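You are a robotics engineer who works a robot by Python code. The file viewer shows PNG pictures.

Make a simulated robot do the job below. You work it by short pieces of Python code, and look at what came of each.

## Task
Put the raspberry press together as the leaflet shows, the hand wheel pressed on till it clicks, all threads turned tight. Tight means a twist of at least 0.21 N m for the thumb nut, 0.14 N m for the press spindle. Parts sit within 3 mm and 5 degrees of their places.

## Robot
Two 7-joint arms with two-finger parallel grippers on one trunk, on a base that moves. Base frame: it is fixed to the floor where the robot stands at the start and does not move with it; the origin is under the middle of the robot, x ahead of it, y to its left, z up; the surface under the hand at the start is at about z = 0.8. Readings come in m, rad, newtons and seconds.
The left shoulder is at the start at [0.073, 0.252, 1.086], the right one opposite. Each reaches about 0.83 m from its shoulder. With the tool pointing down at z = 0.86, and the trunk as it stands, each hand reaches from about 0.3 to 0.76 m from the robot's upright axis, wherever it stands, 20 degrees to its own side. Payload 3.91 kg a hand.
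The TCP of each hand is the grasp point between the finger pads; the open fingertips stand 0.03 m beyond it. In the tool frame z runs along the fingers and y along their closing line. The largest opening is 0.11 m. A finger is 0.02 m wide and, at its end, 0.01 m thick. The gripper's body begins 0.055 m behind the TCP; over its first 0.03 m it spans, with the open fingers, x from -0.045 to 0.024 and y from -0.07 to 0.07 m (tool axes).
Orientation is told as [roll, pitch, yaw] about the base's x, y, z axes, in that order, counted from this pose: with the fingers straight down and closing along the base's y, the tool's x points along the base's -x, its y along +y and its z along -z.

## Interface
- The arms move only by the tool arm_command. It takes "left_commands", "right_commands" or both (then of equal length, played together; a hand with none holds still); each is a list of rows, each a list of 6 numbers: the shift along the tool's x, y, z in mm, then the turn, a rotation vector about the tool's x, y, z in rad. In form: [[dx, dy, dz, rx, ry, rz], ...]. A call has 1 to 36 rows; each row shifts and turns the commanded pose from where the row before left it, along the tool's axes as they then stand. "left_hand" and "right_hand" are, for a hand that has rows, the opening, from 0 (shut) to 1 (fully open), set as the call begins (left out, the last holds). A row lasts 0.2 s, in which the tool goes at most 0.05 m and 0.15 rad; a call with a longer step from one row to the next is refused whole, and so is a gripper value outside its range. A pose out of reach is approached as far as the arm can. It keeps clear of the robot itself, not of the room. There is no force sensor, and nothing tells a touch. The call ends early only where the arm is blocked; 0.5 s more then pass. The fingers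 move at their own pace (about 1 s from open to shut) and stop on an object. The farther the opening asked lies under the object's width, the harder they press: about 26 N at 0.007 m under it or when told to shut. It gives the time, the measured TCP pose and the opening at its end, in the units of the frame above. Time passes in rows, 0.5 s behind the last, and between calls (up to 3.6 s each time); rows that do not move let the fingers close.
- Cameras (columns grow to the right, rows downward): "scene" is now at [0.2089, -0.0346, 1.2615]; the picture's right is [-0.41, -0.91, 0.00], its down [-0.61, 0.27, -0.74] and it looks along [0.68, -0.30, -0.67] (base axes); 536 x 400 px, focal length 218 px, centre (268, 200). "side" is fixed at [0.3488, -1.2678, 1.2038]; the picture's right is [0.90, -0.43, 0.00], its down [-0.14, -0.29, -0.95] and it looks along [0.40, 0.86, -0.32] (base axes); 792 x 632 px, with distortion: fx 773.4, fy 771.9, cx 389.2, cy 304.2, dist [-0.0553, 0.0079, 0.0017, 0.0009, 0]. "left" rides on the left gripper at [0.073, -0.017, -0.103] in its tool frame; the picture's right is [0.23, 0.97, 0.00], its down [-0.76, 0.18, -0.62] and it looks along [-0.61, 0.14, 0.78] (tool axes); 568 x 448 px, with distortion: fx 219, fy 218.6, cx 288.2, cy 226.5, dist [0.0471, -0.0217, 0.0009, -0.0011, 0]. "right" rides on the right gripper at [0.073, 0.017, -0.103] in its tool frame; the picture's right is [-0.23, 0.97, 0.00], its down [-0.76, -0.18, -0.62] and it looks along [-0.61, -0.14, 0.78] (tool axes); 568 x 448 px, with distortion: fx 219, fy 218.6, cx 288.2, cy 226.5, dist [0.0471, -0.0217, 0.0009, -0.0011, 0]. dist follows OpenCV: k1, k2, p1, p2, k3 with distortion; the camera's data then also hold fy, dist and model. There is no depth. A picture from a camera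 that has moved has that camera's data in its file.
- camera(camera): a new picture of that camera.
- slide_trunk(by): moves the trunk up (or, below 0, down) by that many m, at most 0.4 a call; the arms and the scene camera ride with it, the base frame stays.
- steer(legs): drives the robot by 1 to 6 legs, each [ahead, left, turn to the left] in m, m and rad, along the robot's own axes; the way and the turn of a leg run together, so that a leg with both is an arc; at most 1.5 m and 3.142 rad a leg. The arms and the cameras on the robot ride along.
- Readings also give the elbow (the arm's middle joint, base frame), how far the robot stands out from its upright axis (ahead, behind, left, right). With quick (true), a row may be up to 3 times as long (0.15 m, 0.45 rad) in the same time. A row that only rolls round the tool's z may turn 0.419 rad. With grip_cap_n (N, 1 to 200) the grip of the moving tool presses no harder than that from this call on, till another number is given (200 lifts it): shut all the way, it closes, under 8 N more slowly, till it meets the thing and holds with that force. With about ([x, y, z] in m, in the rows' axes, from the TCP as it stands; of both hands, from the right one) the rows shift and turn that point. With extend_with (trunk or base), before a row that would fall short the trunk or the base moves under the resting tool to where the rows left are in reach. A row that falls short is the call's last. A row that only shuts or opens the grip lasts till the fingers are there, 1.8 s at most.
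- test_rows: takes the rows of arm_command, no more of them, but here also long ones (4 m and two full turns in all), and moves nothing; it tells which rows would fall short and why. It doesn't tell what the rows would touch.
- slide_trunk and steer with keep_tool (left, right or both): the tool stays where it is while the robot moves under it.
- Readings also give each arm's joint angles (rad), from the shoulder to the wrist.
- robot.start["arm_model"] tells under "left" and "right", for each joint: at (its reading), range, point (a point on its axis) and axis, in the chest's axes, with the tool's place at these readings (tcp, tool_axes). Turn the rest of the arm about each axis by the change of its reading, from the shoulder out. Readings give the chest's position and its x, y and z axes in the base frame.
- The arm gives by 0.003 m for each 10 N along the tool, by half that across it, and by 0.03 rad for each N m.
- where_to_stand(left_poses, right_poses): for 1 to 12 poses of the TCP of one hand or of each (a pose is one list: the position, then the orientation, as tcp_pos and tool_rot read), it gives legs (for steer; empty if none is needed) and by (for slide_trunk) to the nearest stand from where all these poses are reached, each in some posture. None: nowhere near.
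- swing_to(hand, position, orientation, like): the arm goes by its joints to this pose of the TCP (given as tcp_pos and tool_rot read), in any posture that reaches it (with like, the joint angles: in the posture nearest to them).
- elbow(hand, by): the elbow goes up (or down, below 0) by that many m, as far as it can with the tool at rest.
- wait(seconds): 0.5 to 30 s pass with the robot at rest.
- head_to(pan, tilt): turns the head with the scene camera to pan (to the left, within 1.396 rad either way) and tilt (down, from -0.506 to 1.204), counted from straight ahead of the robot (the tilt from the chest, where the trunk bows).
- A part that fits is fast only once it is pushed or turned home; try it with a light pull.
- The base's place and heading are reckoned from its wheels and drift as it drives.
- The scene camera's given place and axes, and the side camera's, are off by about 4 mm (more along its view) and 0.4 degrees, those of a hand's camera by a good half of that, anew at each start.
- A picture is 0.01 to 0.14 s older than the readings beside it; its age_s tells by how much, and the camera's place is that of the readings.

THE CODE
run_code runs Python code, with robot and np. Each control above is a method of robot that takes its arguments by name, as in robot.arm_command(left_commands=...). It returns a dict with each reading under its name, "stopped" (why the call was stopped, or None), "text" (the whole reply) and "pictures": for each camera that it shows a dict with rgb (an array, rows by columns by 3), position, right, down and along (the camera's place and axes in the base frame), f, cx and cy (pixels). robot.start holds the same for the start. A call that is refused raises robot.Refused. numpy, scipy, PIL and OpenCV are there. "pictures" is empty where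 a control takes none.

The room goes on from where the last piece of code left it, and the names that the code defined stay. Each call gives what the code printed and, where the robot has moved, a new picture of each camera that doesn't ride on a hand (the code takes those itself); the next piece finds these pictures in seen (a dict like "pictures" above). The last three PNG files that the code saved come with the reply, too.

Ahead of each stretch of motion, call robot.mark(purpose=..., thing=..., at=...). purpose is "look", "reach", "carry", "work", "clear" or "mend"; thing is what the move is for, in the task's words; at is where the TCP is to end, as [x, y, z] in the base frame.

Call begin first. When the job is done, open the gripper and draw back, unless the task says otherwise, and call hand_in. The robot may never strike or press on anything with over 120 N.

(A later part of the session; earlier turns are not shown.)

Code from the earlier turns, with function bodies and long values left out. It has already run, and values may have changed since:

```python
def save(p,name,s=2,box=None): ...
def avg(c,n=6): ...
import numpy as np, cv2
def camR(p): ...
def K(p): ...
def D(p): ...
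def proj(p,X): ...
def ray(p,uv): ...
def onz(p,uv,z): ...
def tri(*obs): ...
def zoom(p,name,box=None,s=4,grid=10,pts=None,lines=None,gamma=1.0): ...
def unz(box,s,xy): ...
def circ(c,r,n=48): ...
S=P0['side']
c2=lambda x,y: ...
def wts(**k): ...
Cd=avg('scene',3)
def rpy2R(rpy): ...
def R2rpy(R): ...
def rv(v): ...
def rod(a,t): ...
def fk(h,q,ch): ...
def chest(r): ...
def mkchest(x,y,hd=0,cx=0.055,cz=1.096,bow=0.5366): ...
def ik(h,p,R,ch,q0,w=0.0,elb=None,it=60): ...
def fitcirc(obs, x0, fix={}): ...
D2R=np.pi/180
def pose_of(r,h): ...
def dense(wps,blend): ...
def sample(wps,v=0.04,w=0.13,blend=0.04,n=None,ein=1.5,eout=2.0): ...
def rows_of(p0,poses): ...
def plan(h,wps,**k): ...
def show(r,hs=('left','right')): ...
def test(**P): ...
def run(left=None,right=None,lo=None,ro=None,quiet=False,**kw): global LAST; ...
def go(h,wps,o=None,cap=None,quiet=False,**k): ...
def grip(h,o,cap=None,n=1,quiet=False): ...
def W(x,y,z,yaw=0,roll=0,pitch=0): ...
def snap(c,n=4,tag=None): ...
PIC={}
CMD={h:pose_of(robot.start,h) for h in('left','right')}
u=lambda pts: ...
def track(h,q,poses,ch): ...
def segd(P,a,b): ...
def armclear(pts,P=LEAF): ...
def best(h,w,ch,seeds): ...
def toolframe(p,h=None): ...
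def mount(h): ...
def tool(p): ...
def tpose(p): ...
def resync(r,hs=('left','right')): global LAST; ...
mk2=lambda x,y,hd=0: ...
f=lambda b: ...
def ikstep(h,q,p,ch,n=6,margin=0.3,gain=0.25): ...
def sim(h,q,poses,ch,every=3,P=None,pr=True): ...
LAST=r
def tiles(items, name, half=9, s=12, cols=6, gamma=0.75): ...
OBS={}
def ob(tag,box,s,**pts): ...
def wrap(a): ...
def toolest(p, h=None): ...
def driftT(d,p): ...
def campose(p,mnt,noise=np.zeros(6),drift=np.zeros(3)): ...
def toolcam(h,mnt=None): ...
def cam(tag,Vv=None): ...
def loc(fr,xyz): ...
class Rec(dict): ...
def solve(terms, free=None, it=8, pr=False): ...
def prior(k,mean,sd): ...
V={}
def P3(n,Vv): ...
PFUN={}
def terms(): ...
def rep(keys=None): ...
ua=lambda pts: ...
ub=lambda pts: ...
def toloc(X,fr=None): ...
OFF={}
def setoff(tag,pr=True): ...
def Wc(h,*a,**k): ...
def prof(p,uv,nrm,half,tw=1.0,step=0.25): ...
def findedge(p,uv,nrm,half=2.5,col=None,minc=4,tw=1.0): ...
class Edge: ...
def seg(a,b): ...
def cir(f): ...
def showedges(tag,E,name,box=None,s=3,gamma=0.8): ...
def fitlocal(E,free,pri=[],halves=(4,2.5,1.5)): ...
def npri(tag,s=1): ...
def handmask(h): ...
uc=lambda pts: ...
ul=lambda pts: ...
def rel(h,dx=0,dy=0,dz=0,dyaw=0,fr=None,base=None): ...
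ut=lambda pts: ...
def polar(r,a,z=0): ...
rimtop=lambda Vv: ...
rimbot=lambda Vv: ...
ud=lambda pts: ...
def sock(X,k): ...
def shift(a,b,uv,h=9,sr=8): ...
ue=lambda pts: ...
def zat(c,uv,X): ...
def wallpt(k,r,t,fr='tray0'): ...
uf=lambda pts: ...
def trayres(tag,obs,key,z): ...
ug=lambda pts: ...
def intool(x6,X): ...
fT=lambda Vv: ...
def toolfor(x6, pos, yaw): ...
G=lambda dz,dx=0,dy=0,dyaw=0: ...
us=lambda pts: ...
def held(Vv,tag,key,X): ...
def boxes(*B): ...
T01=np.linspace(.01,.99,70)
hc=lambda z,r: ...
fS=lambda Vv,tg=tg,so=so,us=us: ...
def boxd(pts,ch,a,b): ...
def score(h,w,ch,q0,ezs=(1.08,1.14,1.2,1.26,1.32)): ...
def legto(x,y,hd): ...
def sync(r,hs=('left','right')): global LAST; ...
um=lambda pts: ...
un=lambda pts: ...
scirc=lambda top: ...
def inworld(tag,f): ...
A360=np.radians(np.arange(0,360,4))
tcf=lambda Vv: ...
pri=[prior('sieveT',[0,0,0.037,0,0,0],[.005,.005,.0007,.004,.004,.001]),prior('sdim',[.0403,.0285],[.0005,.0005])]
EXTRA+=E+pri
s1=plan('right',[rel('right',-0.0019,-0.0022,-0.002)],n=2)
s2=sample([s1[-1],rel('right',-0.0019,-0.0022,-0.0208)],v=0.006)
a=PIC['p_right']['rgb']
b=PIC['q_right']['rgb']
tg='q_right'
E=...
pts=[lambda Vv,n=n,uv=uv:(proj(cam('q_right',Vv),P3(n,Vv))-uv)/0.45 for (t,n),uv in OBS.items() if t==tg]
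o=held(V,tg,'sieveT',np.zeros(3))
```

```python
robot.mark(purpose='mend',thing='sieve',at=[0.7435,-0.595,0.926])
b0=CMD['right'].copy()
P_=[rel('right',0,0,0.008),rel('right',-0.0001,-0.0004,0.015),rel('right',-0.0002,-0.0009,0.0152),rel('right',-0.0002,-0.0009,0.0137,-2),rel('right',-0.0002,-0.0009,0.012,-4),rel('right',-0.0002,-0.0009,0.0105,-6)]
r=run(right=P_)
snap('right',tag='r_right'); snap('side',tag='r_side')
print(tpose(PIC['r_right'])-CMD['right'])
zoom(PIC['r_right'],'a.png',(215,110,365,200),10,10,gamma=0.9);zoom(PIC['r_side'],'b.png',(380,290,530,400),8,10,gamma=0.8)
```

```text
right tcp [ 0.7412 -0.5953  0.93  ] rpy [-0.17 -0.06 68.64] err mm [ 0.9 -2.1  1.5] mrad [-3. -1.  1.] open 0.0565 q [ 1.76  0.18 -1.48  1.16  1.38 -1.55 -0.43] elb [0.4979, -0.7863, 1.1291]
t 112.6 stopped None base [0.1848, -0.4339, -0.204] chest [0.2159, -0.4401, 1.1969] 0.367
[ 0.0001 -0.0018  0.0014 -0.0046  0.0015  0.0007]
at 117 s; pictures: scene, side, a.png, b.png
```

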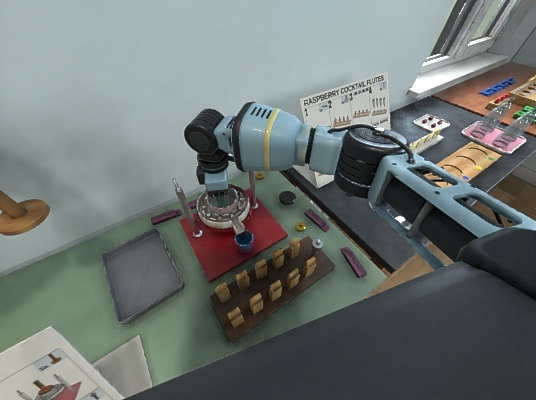

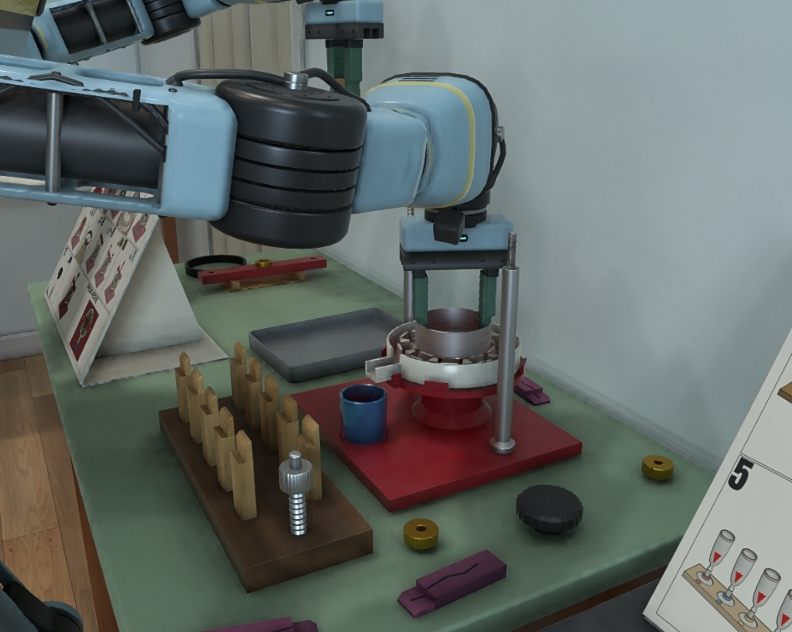

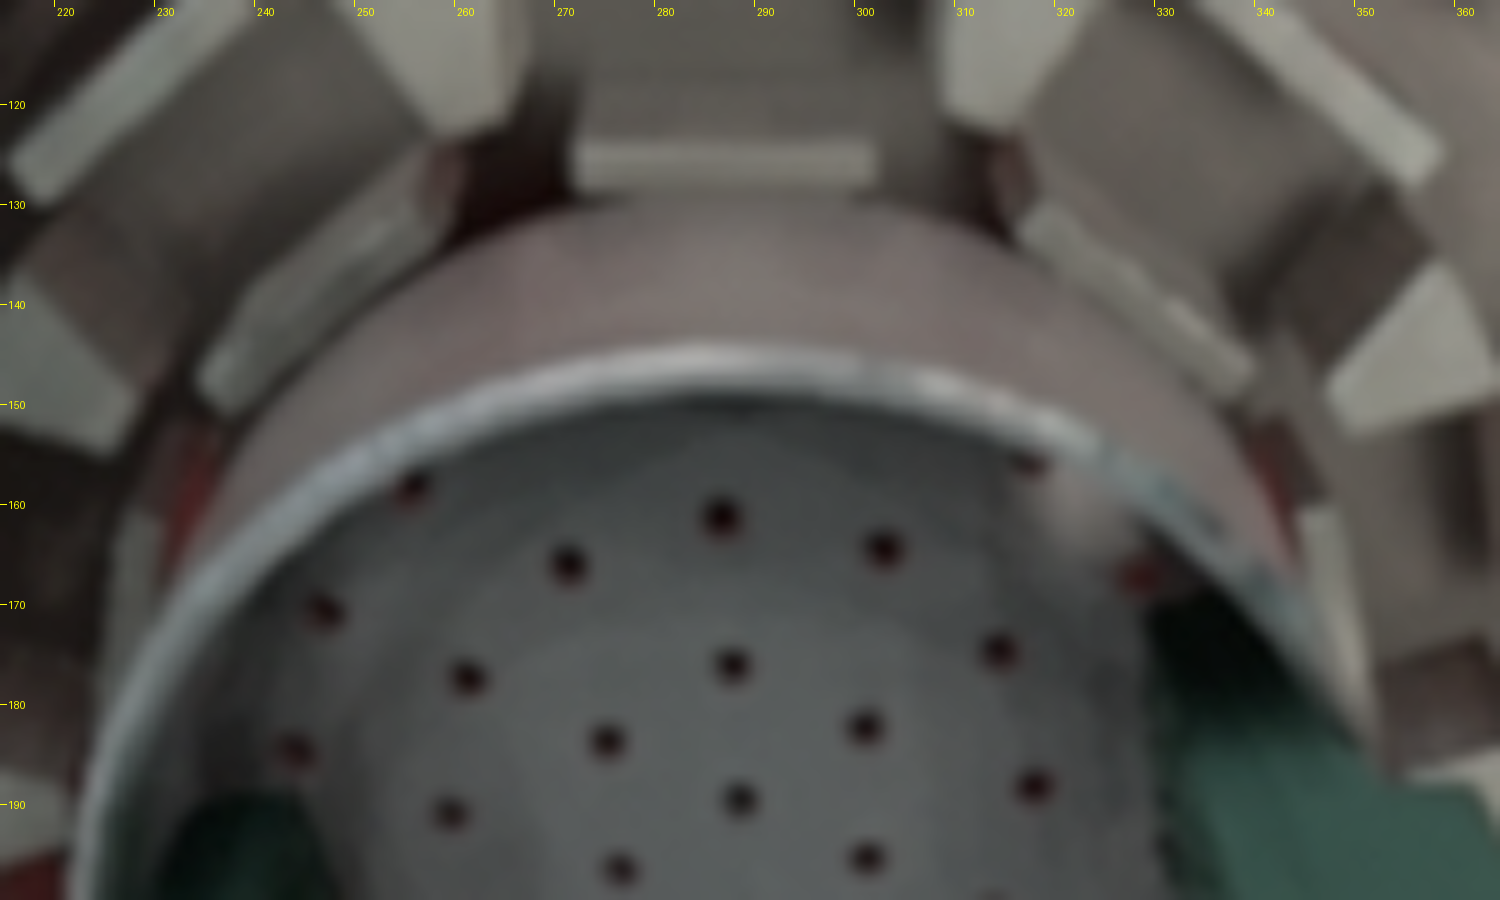

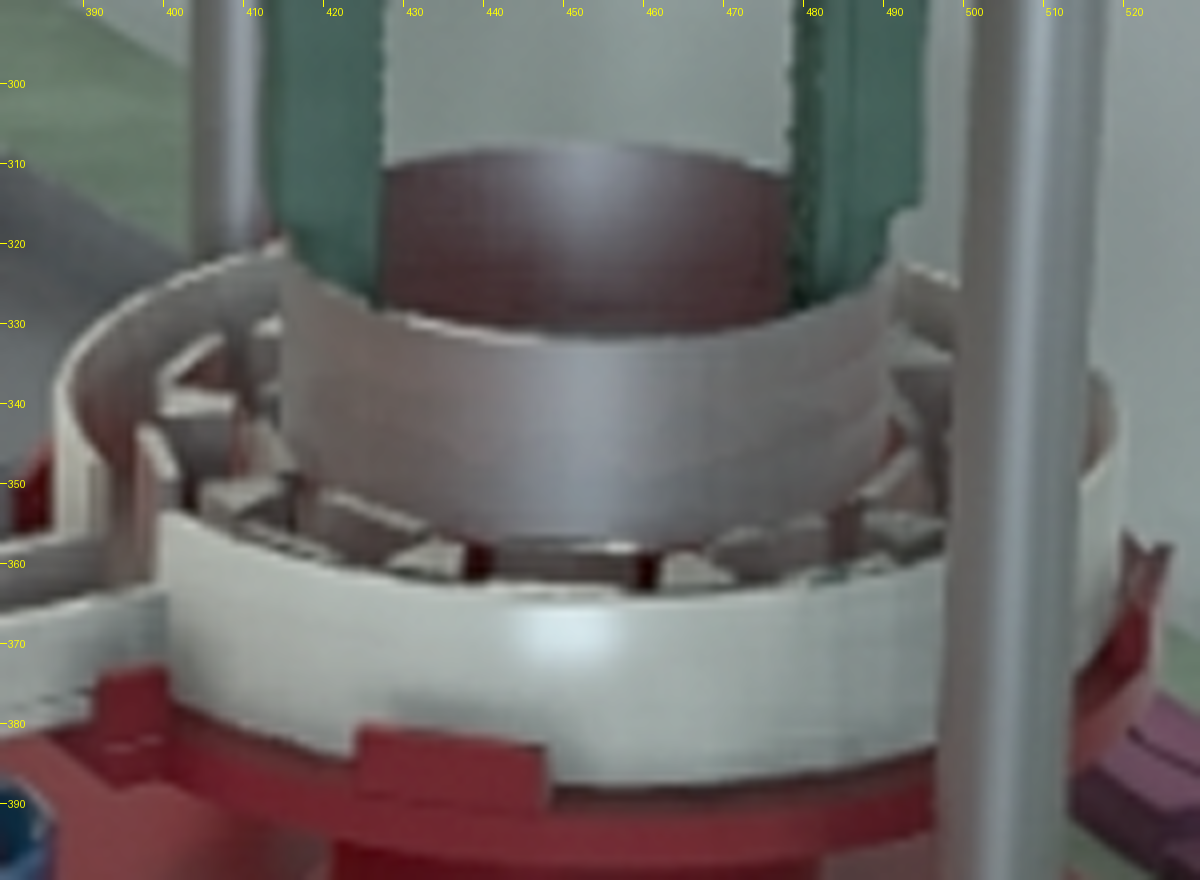

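```python
tg='r_right'; npri(tg)
zoom(PIC[tg],'a.png',(150,10,450,270),5,10,gamma=0.9)
for uv in [(420,325),(486,322),(450,308),(452,332),(414,300),(493,315)]: print(uv,shift(PIC['q_side']['rgb'],PIC['r_side']['rgb'],uv,h=6,sr=3))
# leaflet step 4 and the finished picture
zoom(PIC['s1_scene'],'b.png',(195,285,275,355),14,10)
zoom(Cd,'c.png',(305,15,375,100),14,10)
```

```text
(420, 325) (array([-0.3136,  0.1754]), 0.9585157632827759)
(486, 322) (array([ 0.0388, -0.4222]), 0.9630030393600464)
(450, 308) (array([-0.2005,  0.076 ]), 0.9895766973495483)
(452, 332) (array([-0.1883, -0.6902]), 0.9931386113166809)
(414, 300) (array([-0.0716, -1.6464]), 0.9870234131813049)
(493, 315) (array([-0.0142,  0.2862]), 0.9940770268440247)
at 117 s; pictures: a.png, b.png, c.png
```

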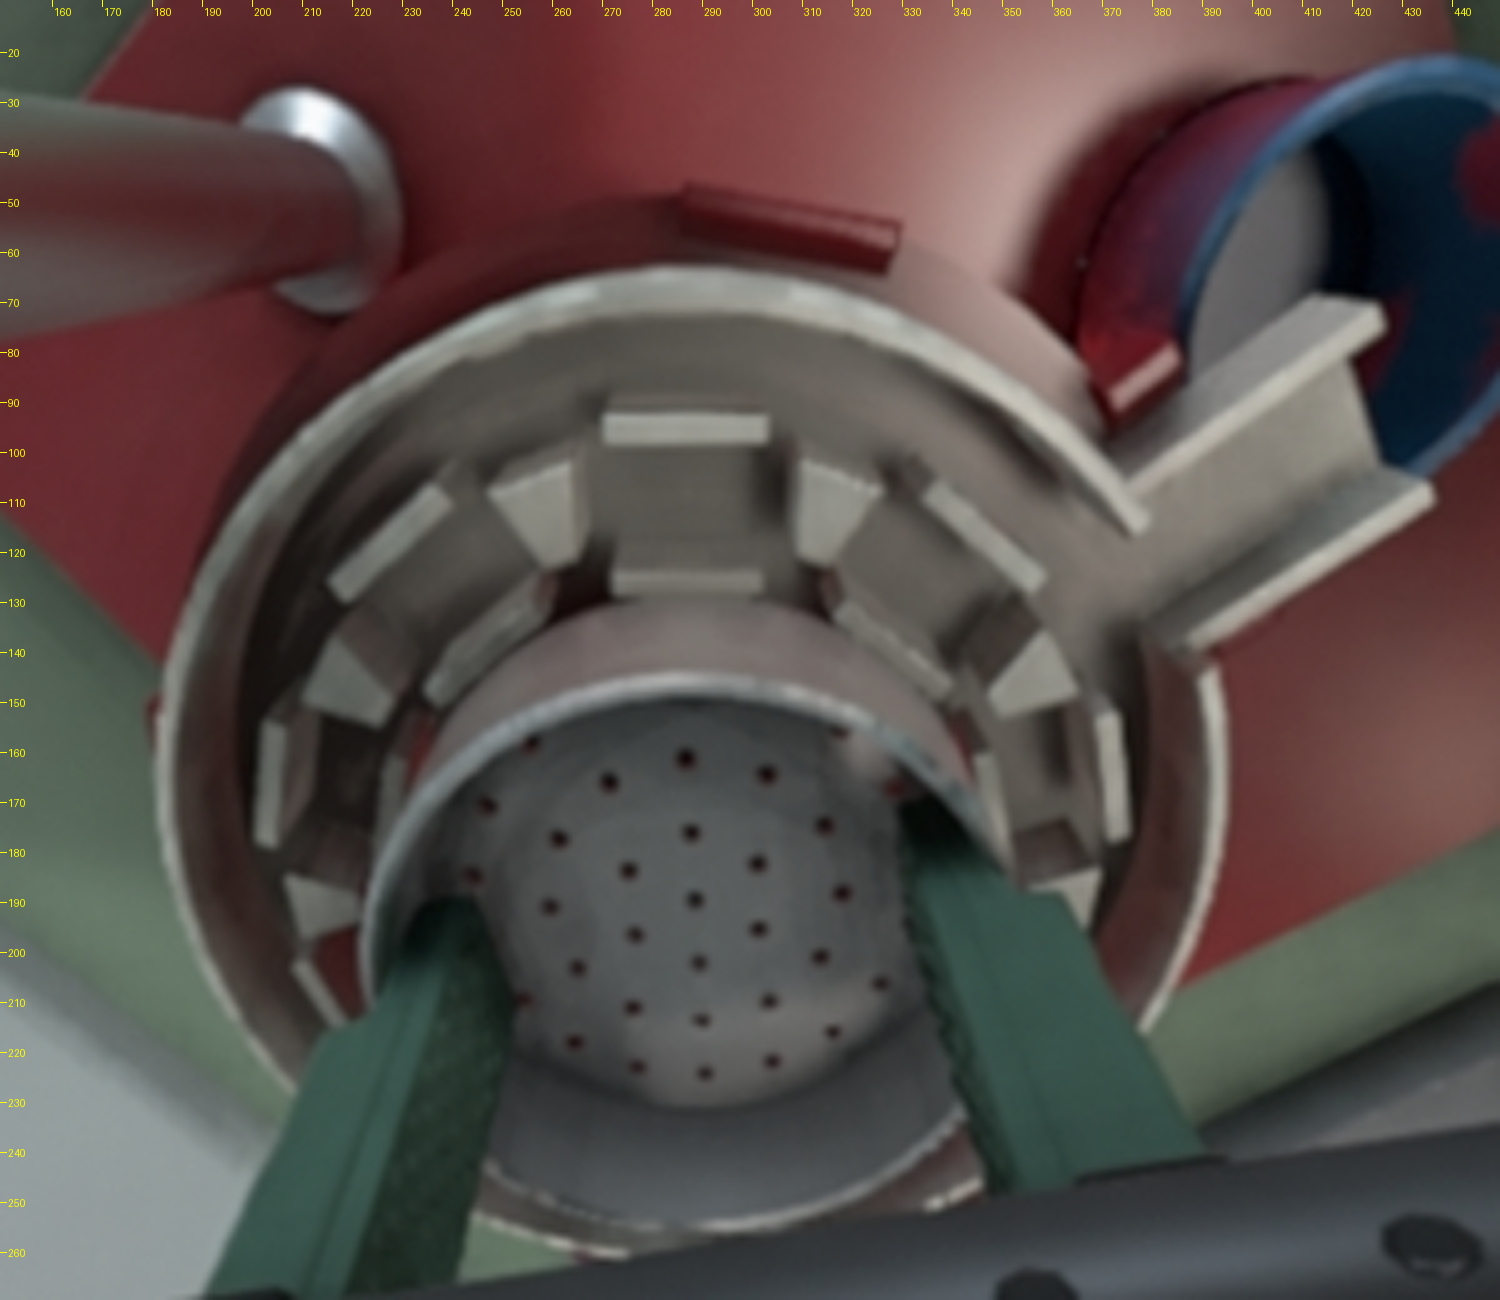

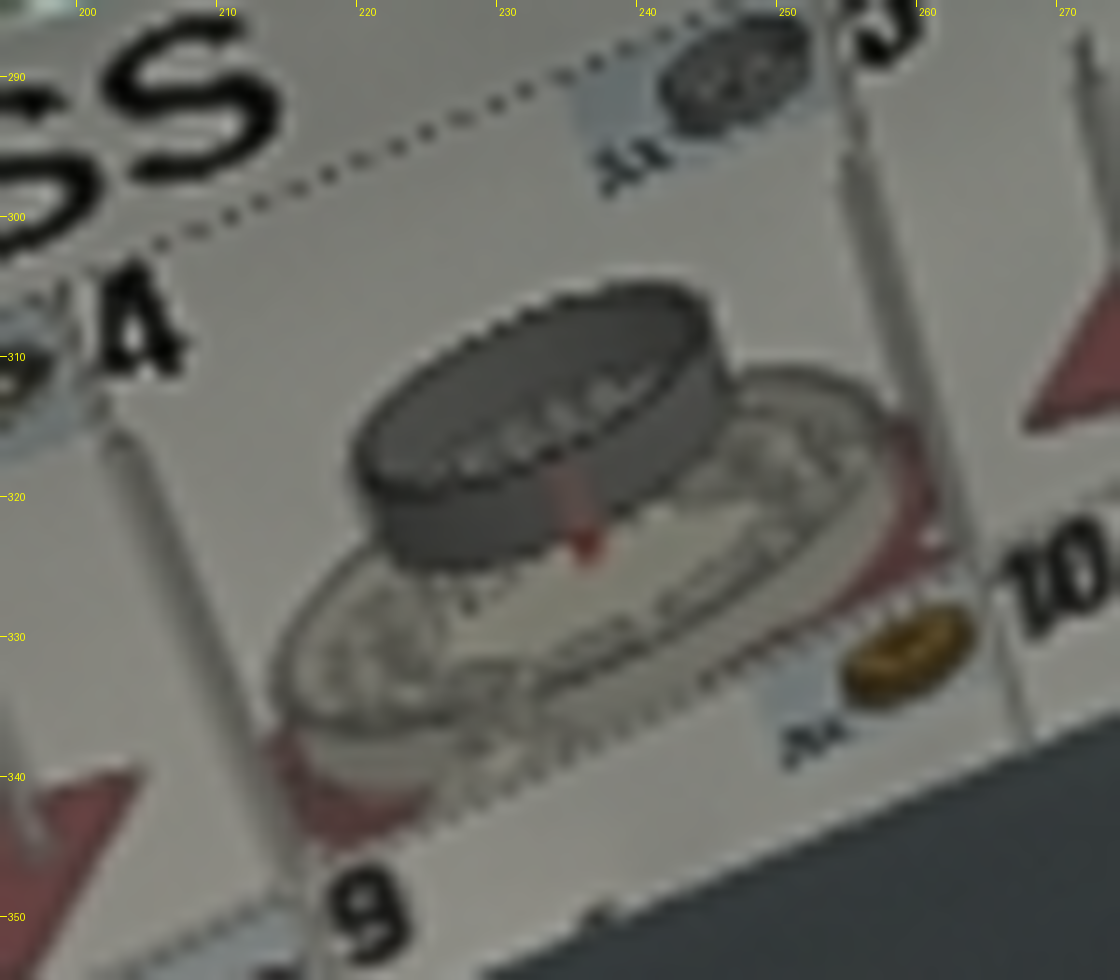

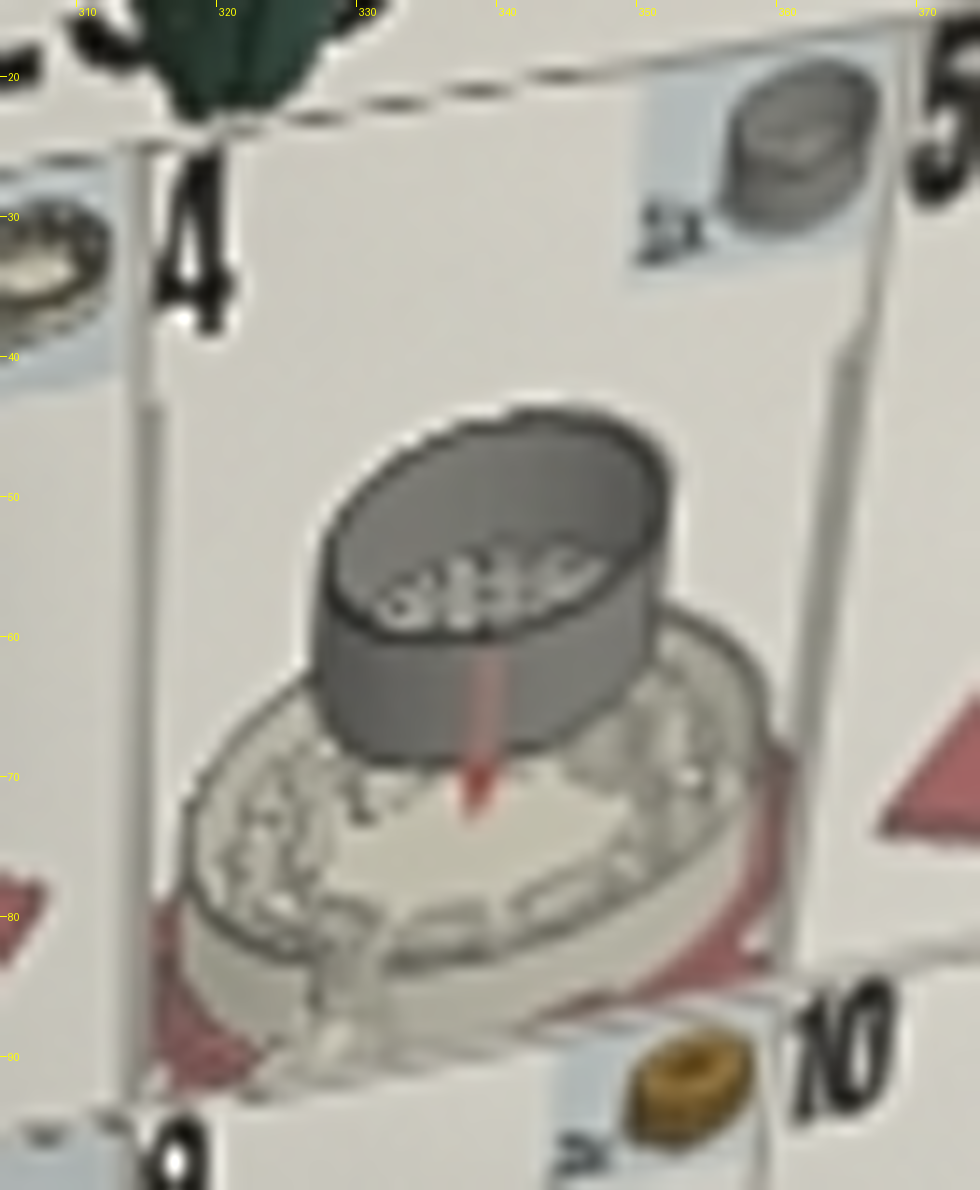

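```python
P_=[rel('right',0.0002,0.0003,-0.001,2),rel('right',0.0004,0.0006,-0.0018,4),rel('right',0.0005,0.0008,-0.0024,6),rel('right',0.0005,0.0008,-0.003,8)]
r=run(right=P_)
snap('right',tag='t_right'); snap('side',tag='t_side')
print(tpose(PIC['t_right'])-CMD['right'])
zoom(PIC['t_right'],'a.png',(215,110,365,200),10,10,gamma=0.9);zoom(PIC['t_side'],'b.png',(380,290,530,400),8,10,gamma=0.8)
```

```text
right tcp [ 0.7416 -0.5931  0.9249] rpy [ 0.23 -0.06 76.55] err mm [ 0.8 -0.7 -0.6] mrad [ 4. -1. -0.] open 0.0565 q [ 1.77  0.18 -1.51  1.14  1.41 -1.53 -0.57] elb [0.4999, -0.7835, 1.1341]
t 119.8 stopped None base [0.1848, -0.4339, -0.204] chest [0.2162, -0.4404, 1.1955] 0.369
[-0.0006 -0.0014 -0.0022  0.0047  0.0001 -0.0018]
at 124 s; pictures: scene, side, a.png, b.png
```

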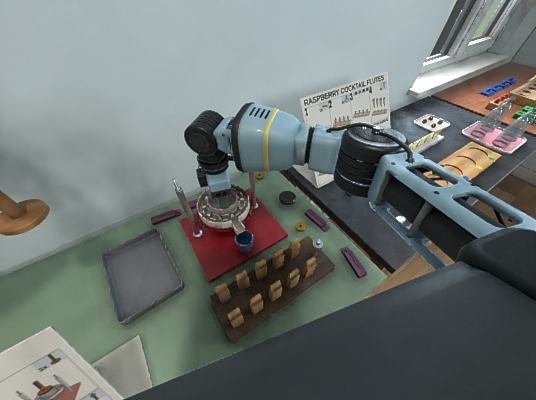

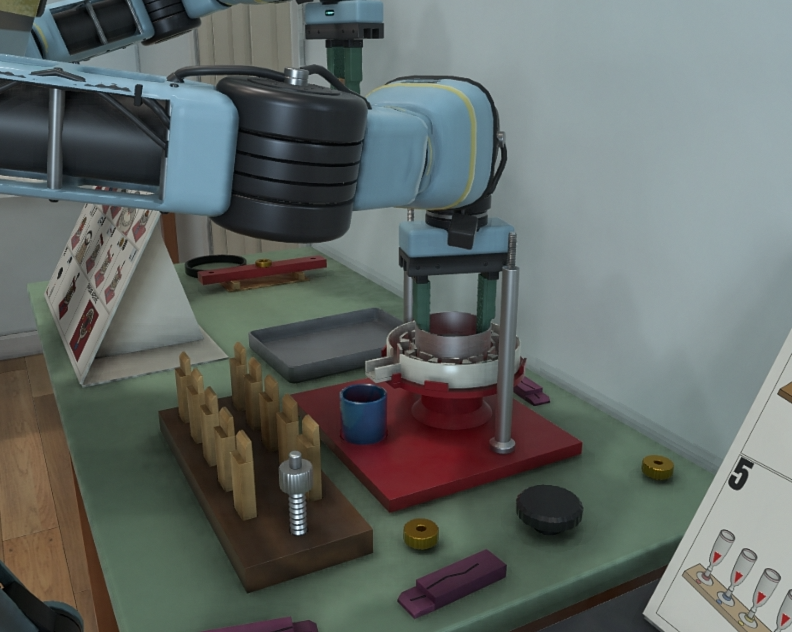

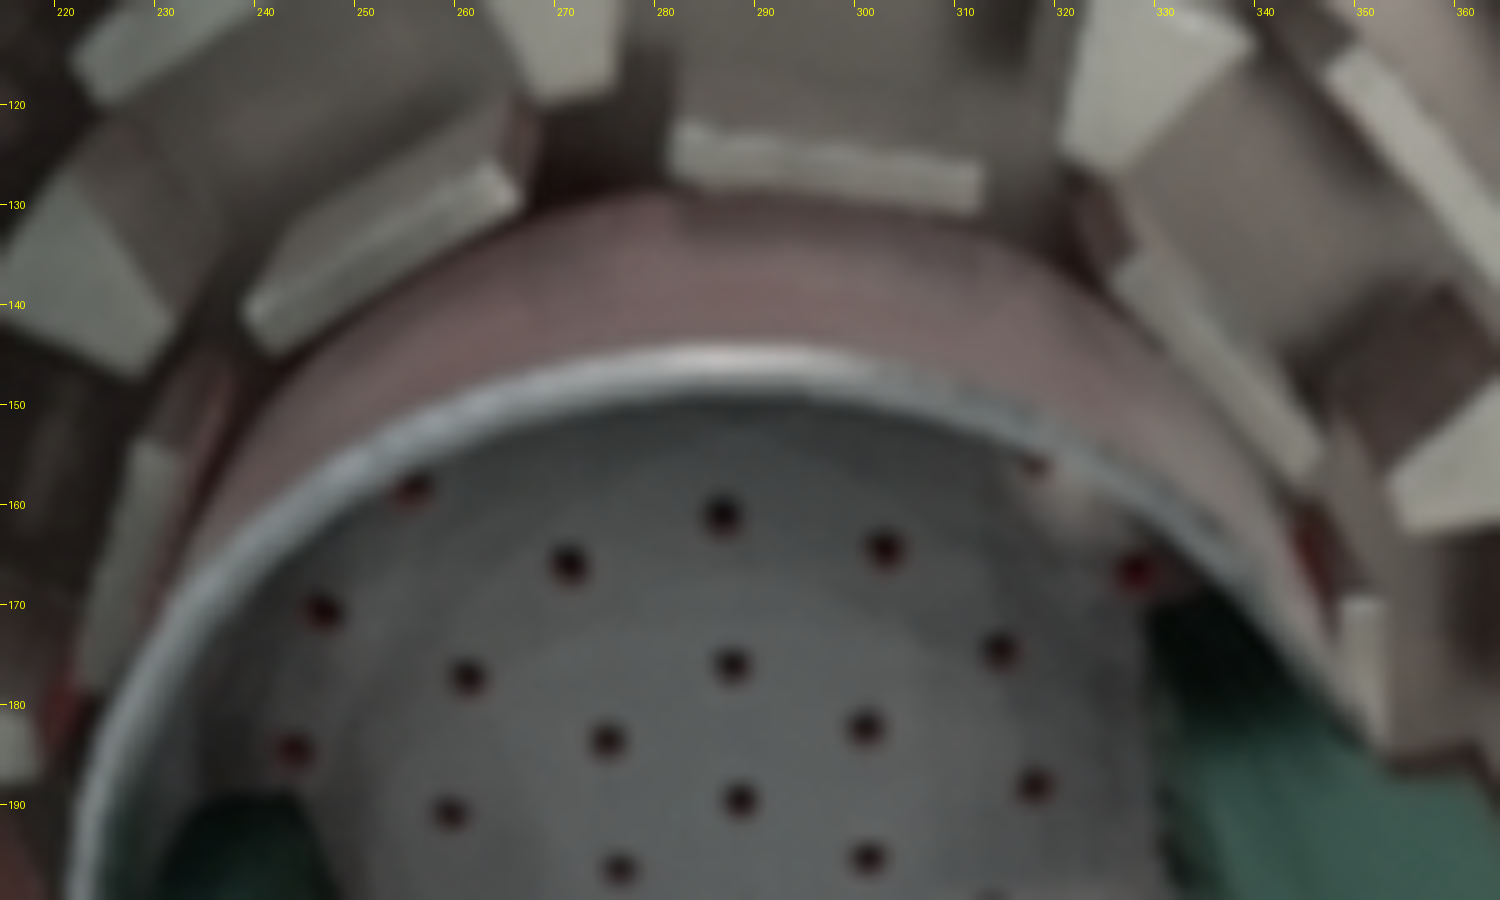

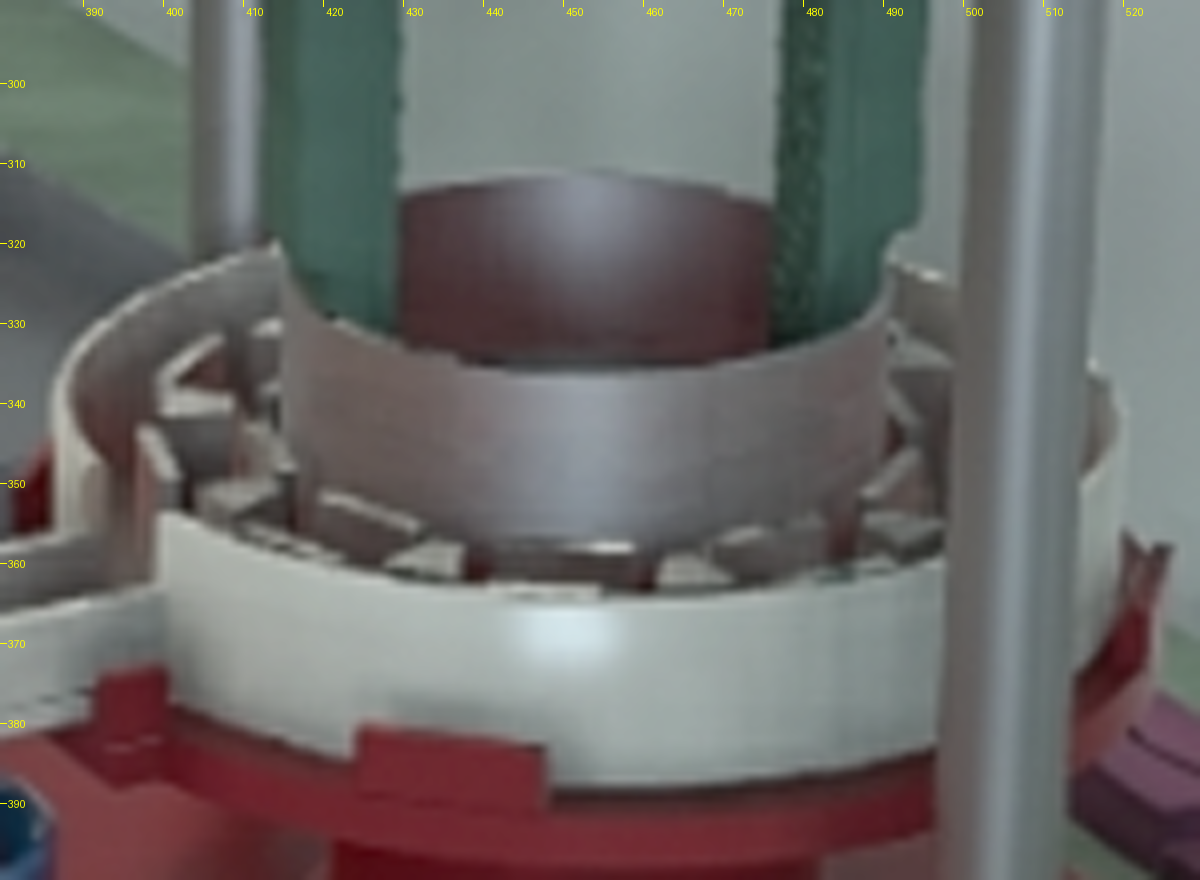

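```python
robot.mark(purpose='carry',thing='sieve',at=[0.7435,-0.5945,0.917])
r=go('right',[rel('right',0,0,-0.0085,-2)],v=0.004)
snap('right',tag='u_right'); snap('side',tag='u_side')
print(tpose(PIC['u_right'])-CMD['right'])
for uv in [(450,311),(452,336)]: print(uv,shift(PIC['t_side']['rgb'],PIC['u_side']['rgb'],uv,h=6,sr=10))
zoom(PIC['u_side'],'b.png',(380,290,530,400),8,10,gamma=0.8)
```

```text
right tcp [ 0.7417 -0.5935  0.9176] rpy [ 0.    0.11 74.66] err mm [ 0.9 -1.1  0.6] mrad [0. 2. 2.] open 0.0565 q [ 1.76  0.17 -1.52  1.14  1.4  -1.52 -0.54] elb [0.4983, -0.7825, 1.1274]
t 125.3 stopped None base [0.1848, -0.4339, -0.204] chest [0.2164, -0.4408, 1.1954] 0.369
[-0.0003  0.0003 -0.0017  0.0021  0.004   0.0033]
(450, 311) (array([-0.7485,  6.7457]), 0.9280639886856079)
(452, 336) (array([-0.5451,  6.3525]), 0.9896430969238281)
at 129 s; pictures: scene, side, b.png
```

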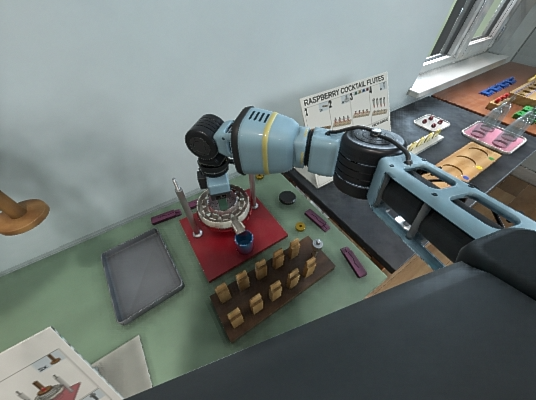

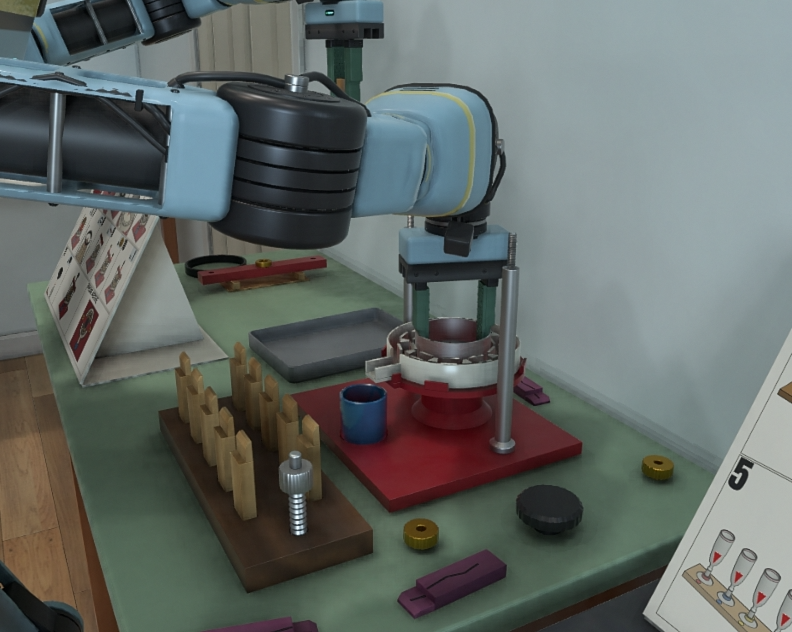

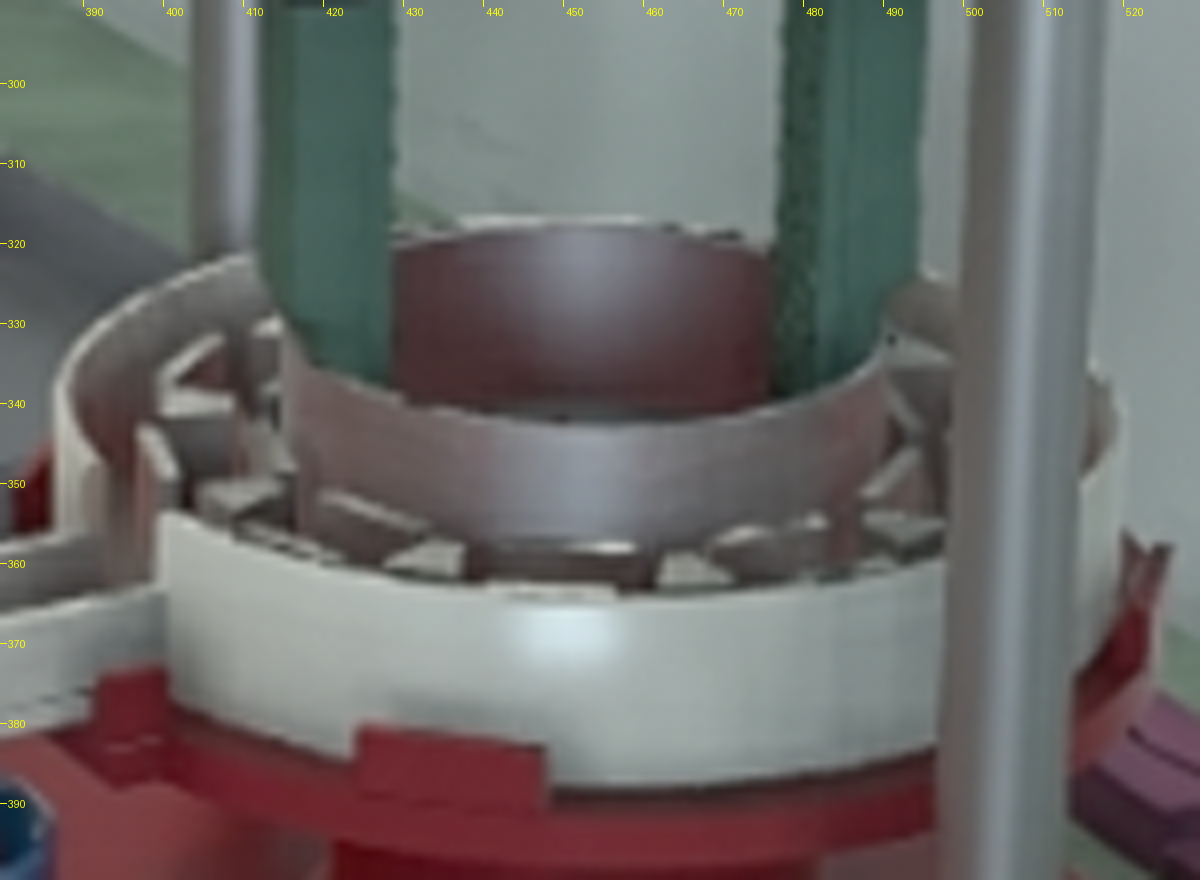

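```python
zoom(S,'a.png',(215,385,335,530),10,10,gamma=0.8)
zoom(PIC['s1_right'],'b.png',(135,0,400,110),6,10,gamma=0.8)
```

```text
at 129 s; pictures: a.png, b.png
```

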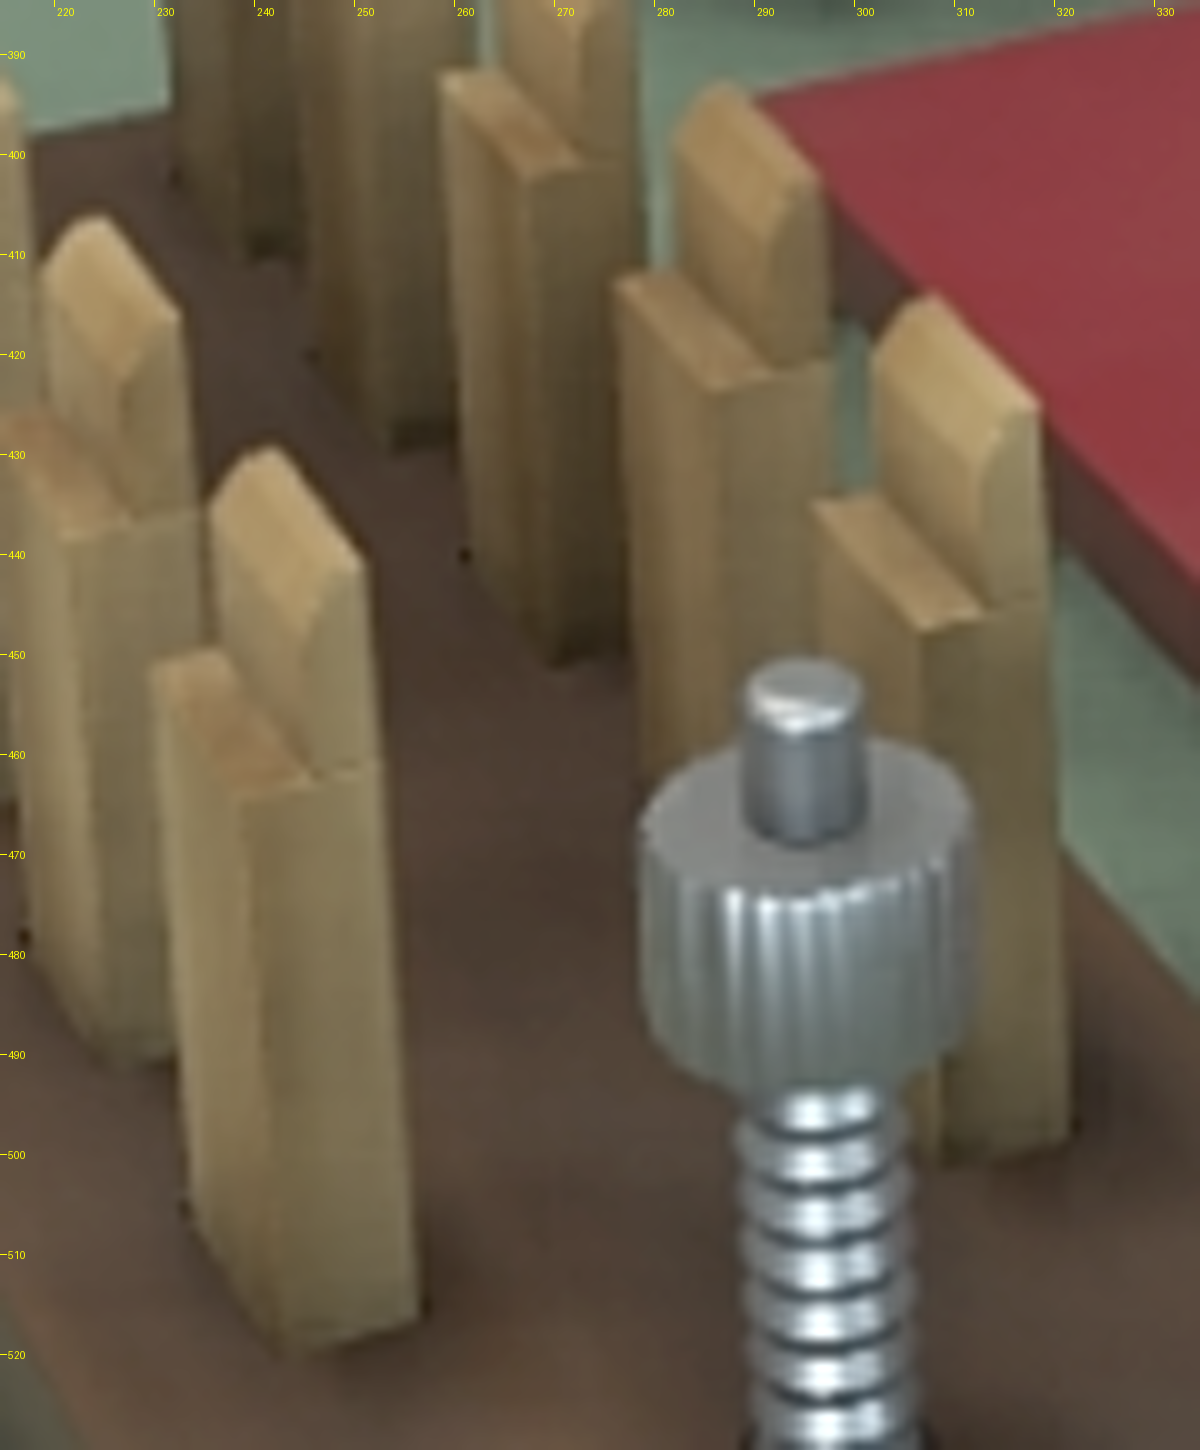

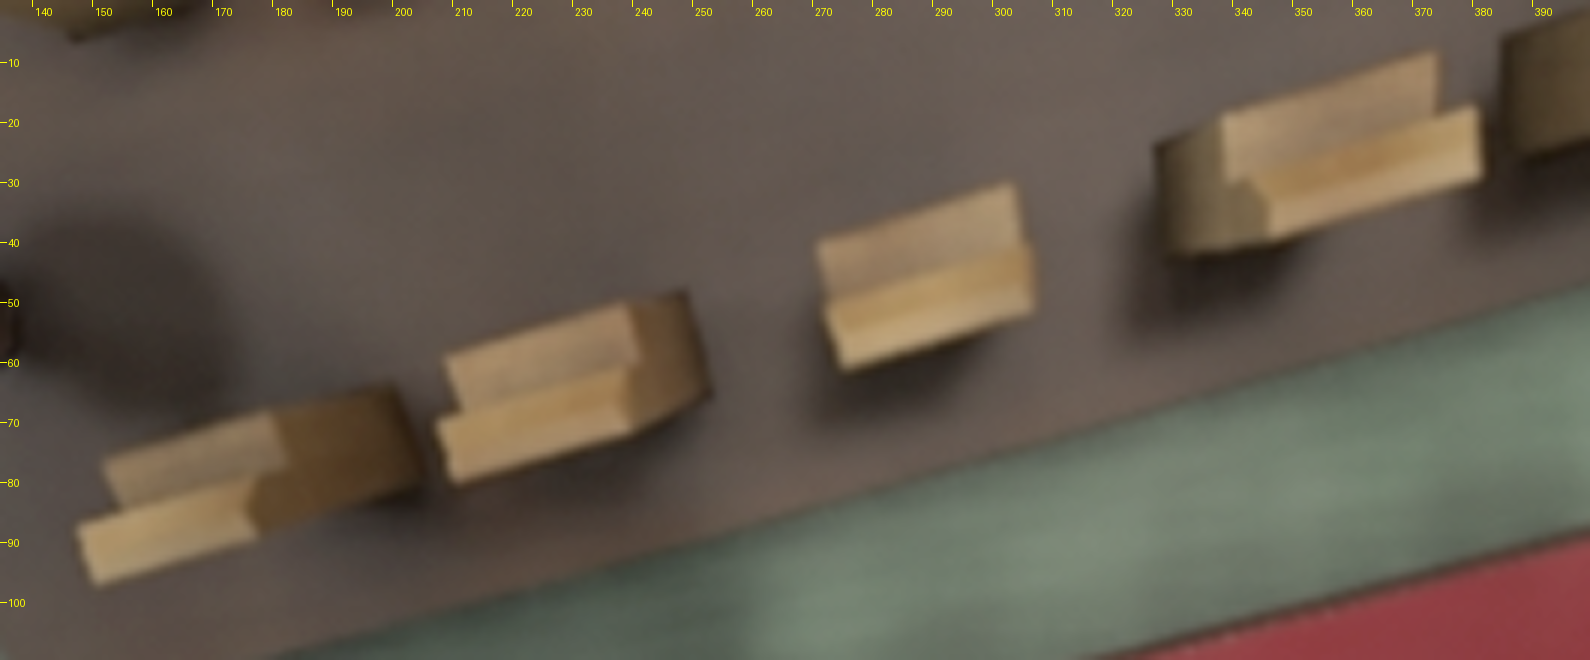

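```python
V['grid']=np.array([0.03,-0.072,0.049]); V['vdim']=np.array([0.0058,0.012,0.876,0.896]) # half thick, half wide, shoulder z, top z
def stavepos(Vv,row,j): g=Vv['grid']; return loc(Vv['rack'],[g[0]*(1 if row=='B' else -1),g[1]+g[2]*j,0])
def stavept(Vv,row,j,face,side,z):
    d=Vv['vdim']; return stavepos(Vv,row,j)+rv([0,0,Vv['rack'][2]])@np.array([-face*d[0],side*d[1],0])+[0,0,d[2] if z=='s' else d[3]]
for row in 'FB':
    for j in range(5):
        for sd_,sn in ((1,'L'),(-1,'R')):
            PFUN['%s%do%s'%(row,j,sn)]=lambda Vv,row=row,j=j,sd_=sd_:stavept(Vv,row,j,1,sd_,'s')
            PFUN['%s%dt%s'%(row,j,sn)]=lambda Vv,row=row,j=j,sd_=sd_:stavept(Vv,row,j,-1,sd_,'t')
            PFUN['%s%di%s'%(row,j,sn)]=lambda Vv,row=row,j=j,sd_=sd_:stavept(Vv,row,j,-1,sd_,'s')
ob('s0_side',(215,385),10,B0oL=(815,503),B0oR=(920,630),B0tR=(1040,402),B0tL=(935,295),B0iR=(1050,598),F0oL=(150,663),F0oR=(240,797),F0tR=(362,562),F0tL=(273,447),F0iR=(381,763),B1oL=(615,277),B1oR=(715,390),B1tR=(818,175),B1tL=(730,83),B2oL=(440,73),B2oR=(527,178),F1oR=(62,542),F1tR=(178,312),F1tL=(100,215))
ob('s1_right',(135,0),6,B0oR=(100,463),B0oL=(272,410),B0tR=(97,586),B0tL=(257,538),B1oR=(443,357),B1oL=(628,302),B1tR=(455,484),B1tL=(633,433),B2oR=(815,241),B2oL=(1013,182),B2tR=(845,371),B2tL=(1034,311),B3oR=(1222,115),B3oL=(1437,50),B3tR=(1272,238),B3tL=(1484,177))
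ob('m_right',(0,0),2.7,F4oL=(348,36),F4tL=(205,84),B4oL=(131,283))
solve(terms(),pr=True,it=3); rep(['rack','rdim','grid','vdim','zt','m_right','press','tray','zp'])
for (t,n),uv in OBS.items():
    e=proj(cam(t),P3(n,V))-uv
    if np.abs(e).max()>0.9: print(t,n,e)
cS=cam('s0_side'); uv=lambda p:unz((215,385),10,p)
for row,pt,ch_,tp in (('B',(985,615),(980,470),(1012,408)),('F',(310,782),(305,625),(335,567))):
    X=onz(cS,uv(pt),V['vdim'][2]); print('tenon outer face',toloc(X,V['rack'])-toloc(stavepos(V,row,0),V['rack']),'chamfer z',zat(cS,uv(ch_),X) if 0 else None)
    zs=np.linspace(.87,.9,301); print(zs[np.argmin([np.linalg.norm(proj(cS,[X[0],X[1],z])-uv(ch_)) for z in zs])])
print([stavepos(V,r_,j)[:2].round(4).tolist() for r_ in 'BF' for j in range(5)])
```

```text
cost 273.9 n 1145 unknown 231
rack [ 0.5072 -0.6219  0.0481] +- [0.5 0.5 1.4]
rdim [0.0544 0.1518 0.8206] +- [0.1 0.3 0.5]
grid [ 0.03   -0.0773  0.0499] +- [0.1 0.3 0.1]
vdim [0.006  0.012  0.8743 0.8927] +- [0.1 0.1 0.4 0.4]
zt [0.7987] +- [0.5]
m_right [ 0.0014  0.0007 -0.001  -0.0005 -0.0008 -0.0041] +- [0.3 0.3 0.4 1.2 1.  1. ]
press [ 0.7435 -0.5953  0.0481] +- [0.7 0.6 1.6]
tray [ 0.7437 -0.5948  3.1876] +- [0.6 0.6 2. ]
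zp [0.8738] +- [0.6]
s0_side baseFL [-1.3891  0.3647]
s0_side baseFRb [-0.4169  1.213 ]
s1_right wheel [0.2161 1.9079]
s1_scene rackBL [-0.4842 -1.0839]
i_right rackBLb [1.1216 0.3354]
m_right baseFLb [ 1.1086 -0.3187]
s1_right B0tL [ 0.9183 -0.1336]
s1_right B1oR [1.0237 0.0588]
s1_right B2oR [1.0838 0.2808]
s1_right B2tL [ 0.9161 -0.2431]
s1_right B3oR [0.9534 0.0437]
s1_right B3tR [-1.0436  0.5097]
m_right F4oL [ 0.9643 -0.673 ]
m_right F4tL [0.1549 1.2115]
m_right B4oL [-1.6642 -0.4628]
tenon outer face [-0.0002 -0.0125  0.8743] chamfer z None
0.8882
tenon outer face [-0.     -0.0122  0.8743] chamfer z None
0.8888
[[0.5409, -0.6976], [0.5385, -0.6477], [0.5361, -0.5978], [0.5337, -0.548], [0.5313, -0.4981], [0.4809, -0.7005], [0.4785, -0.6506], [0.4761, -0.6007], [0.4737, -0.5508], [0.4713, -0.501]]
at 129 s; pictures: none, as the robot has not moved
```

```python
tg='s2_left'; tcl=lambda Vv:toolcam('left',Vv['m_left'])
V['plateT']=np.array([0,0,0.118,0,0,0.]); V['qdim']=np.array([0.0368,0.008,0.0106,0.115])
def pcirc(which):
    def f(Vv,t):
        d=Vv['qdim']; r_,z_=dict(bot=(d[0],0),top=(d[0],d[1]),stem=(d[2],d[3]))[which]; return intool(Vv['plateT'],np.c_[r_*np.cos(t),r_*np.sin(t),0*t+z_])
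    return f
A360=np.radians(np.arange(0,360,4))
E=[Edge(tg,pcirc('top'),A360,camf=tcl,mask=boxes((240,135,262,170),(308,135,330,180))),Edge(tg,pcirc('bot'),A360,camf=tcl,mask=boxes((268,100,306,115))),Edge(tg,pcirc('stem'),A360,camf=tcl,mask=boxes((274,220,300,232))),
   Edge('m_side',inworld(tg,pcirc('bot')),A360,mask=boxes((324,164,368,170)))]
pri=[prior('plateT',[0,0,0.118,0,0,0],[.003,.003,.001,.02,.02,.001]),prior('qdim',[.0368,.008,.0106,.115],[.0005,.003,.0003,.0015])]
fitlocal(E,['plateT','qdim'],pri); rep(['plateT','qdim'])
showedges(tg,E,'a.png',(235,95,340,240),6); showedges('m_side',E,'b.png',(305,70,385,180),8)
setoff('s2_left'); OFF['right']=np.array([0.0025,-0.003,-0.0015,0.001,-0.001,0.003])
RY=V['rack'][2]/D2R; ch=chest(LAST); t0=V['tray'][:2]
sB=stavepos(V,'B',0)
pr=plan('right',[rel('right',dz=0.07),Wc('right',0.64,-0.65,0.98,10),Wc('right',sB[0],sB[1],0.965,RY-90),Wc('right',sB[0],sB[1],0.935,RY-90)],blend=[0.03,0.1,0.02],w=0.148)
print('right',len(pr)); sim('right',LAST['right_joint angles'],pr,ch,every=4)
pl=plan('left',[Wc('left',0.66,-0.5,1.10,10),Wc('left',t0[0],t0[1],1.06,10),Wc('left',t0[0],t0[1],1.034,10)],blend=[0.08,0.02],eout=3)
print('left',len(pl)); sim('left',LAST['left_joint angles'],pl,ch); test(right=pr)
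```

```text
n [34, 14, 24, 28] rms [0.71, 0.27, 0.1, 0.55]
plateT [-0.0019  0.0004  0.12    0.0006 -0.0005 -0.    ] +- [ 0.5  0.4  0.5  5.4 11.1  1. ]
qdim [0.0371 0.0077 0.0107 0.1162] +- [0.4 2.  0.3 1.2]
off left [ 0.2 -1.5  0.7  0.2 -0.1  4.9]
right 23
  3 [ 0.714 -0.606  0.986] 58 q [ 1.84  0.28 -1.45  1.35  1.46 -1.64 -0.15] elb [ 0.492 -0.819  1.159] err 0.0 clear 0.373
  7 [ 0.664 -0.633  0.983] 25 q [ 1.8   0.45 -1.43  1.63  1.45 -1.66  0.53] elb [ 0.465 -0.868  1.149] err 0.0 clear 0.372
  11 [ 0.622 -0.654  0.979] -8 q [ 1.76  0.57 -1.41  1.83  1.44 -1.67  1.17] elb [ 0.44  -0.902  1.141] err 0.0 clear 0.376
  15 [ 0.586 -0.672  0.974] -41 q [ 1.72  0.67 -1.38  1.98  1.43 -1.68  1.79] elb [ 0.415 -0.927  1.133] err 0.0 clear 0.384
  19 [ 0.552 -0.688  0.968] -74 q [ 1.67  0.77 -1.36  2.11  1.42 -1.69  2.4 ] elb [ 0.389 -0.948  1.126] err 0.0 clear 0.394
  22 [ 0.538 -0.695  0.936] -87 q [ 1.6   0.81 -1.38  2.14  1.35 -1.64  2.63] elb [ 0.374 -0.955  1.111] err 0.0 clear 0.393
  min clear 0.364 max err 0.0
left 13
  2 [ 0.733 -0.323  1.14 ] 16 q [ 2.25  0.7  -1.59  1.62 -1.32  1.74 -1.73] elb [ 0.579 -0.062  1.272] err 0.0 clear 0.182
  5 [ 0.689 -0.429  1.115] 12 q [ 2.22  0.47 -1.59  1.65 -1.32  1.65 -1.55] elb [ 0.602 -0.135  1.272] err 0.0 clear 0.179
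  8 [ 0.695 -0.538  1.083] 10 q [ 2.15  0.16 -1.62  1.34 -1.36  1.6  -1.59] elb [ 0.609 -0.241  1.257] err 0.0 clear 0.17
  11 [ 0.744 -0.593  1.04 ] 10 q [ 2.06 -0.1  -1.66  0.86 -1.41  1.57 -1.82] elb [ 0.592 -0.324  1.225] err 0.0 clear 0.152
  12 [ 0.744 -0.593  1.033] 10 q [ 2.05 -0.1  -1.67  0.86 -1.42  1.56 -1.82] elb [ 0.593 -0.324  1.222] err 0.0 clear 0.149
  min clear 0.149 max err 0.0
right 23 every row is in reach
at 132 s; pictures: scene, side, a.png, b.png
```

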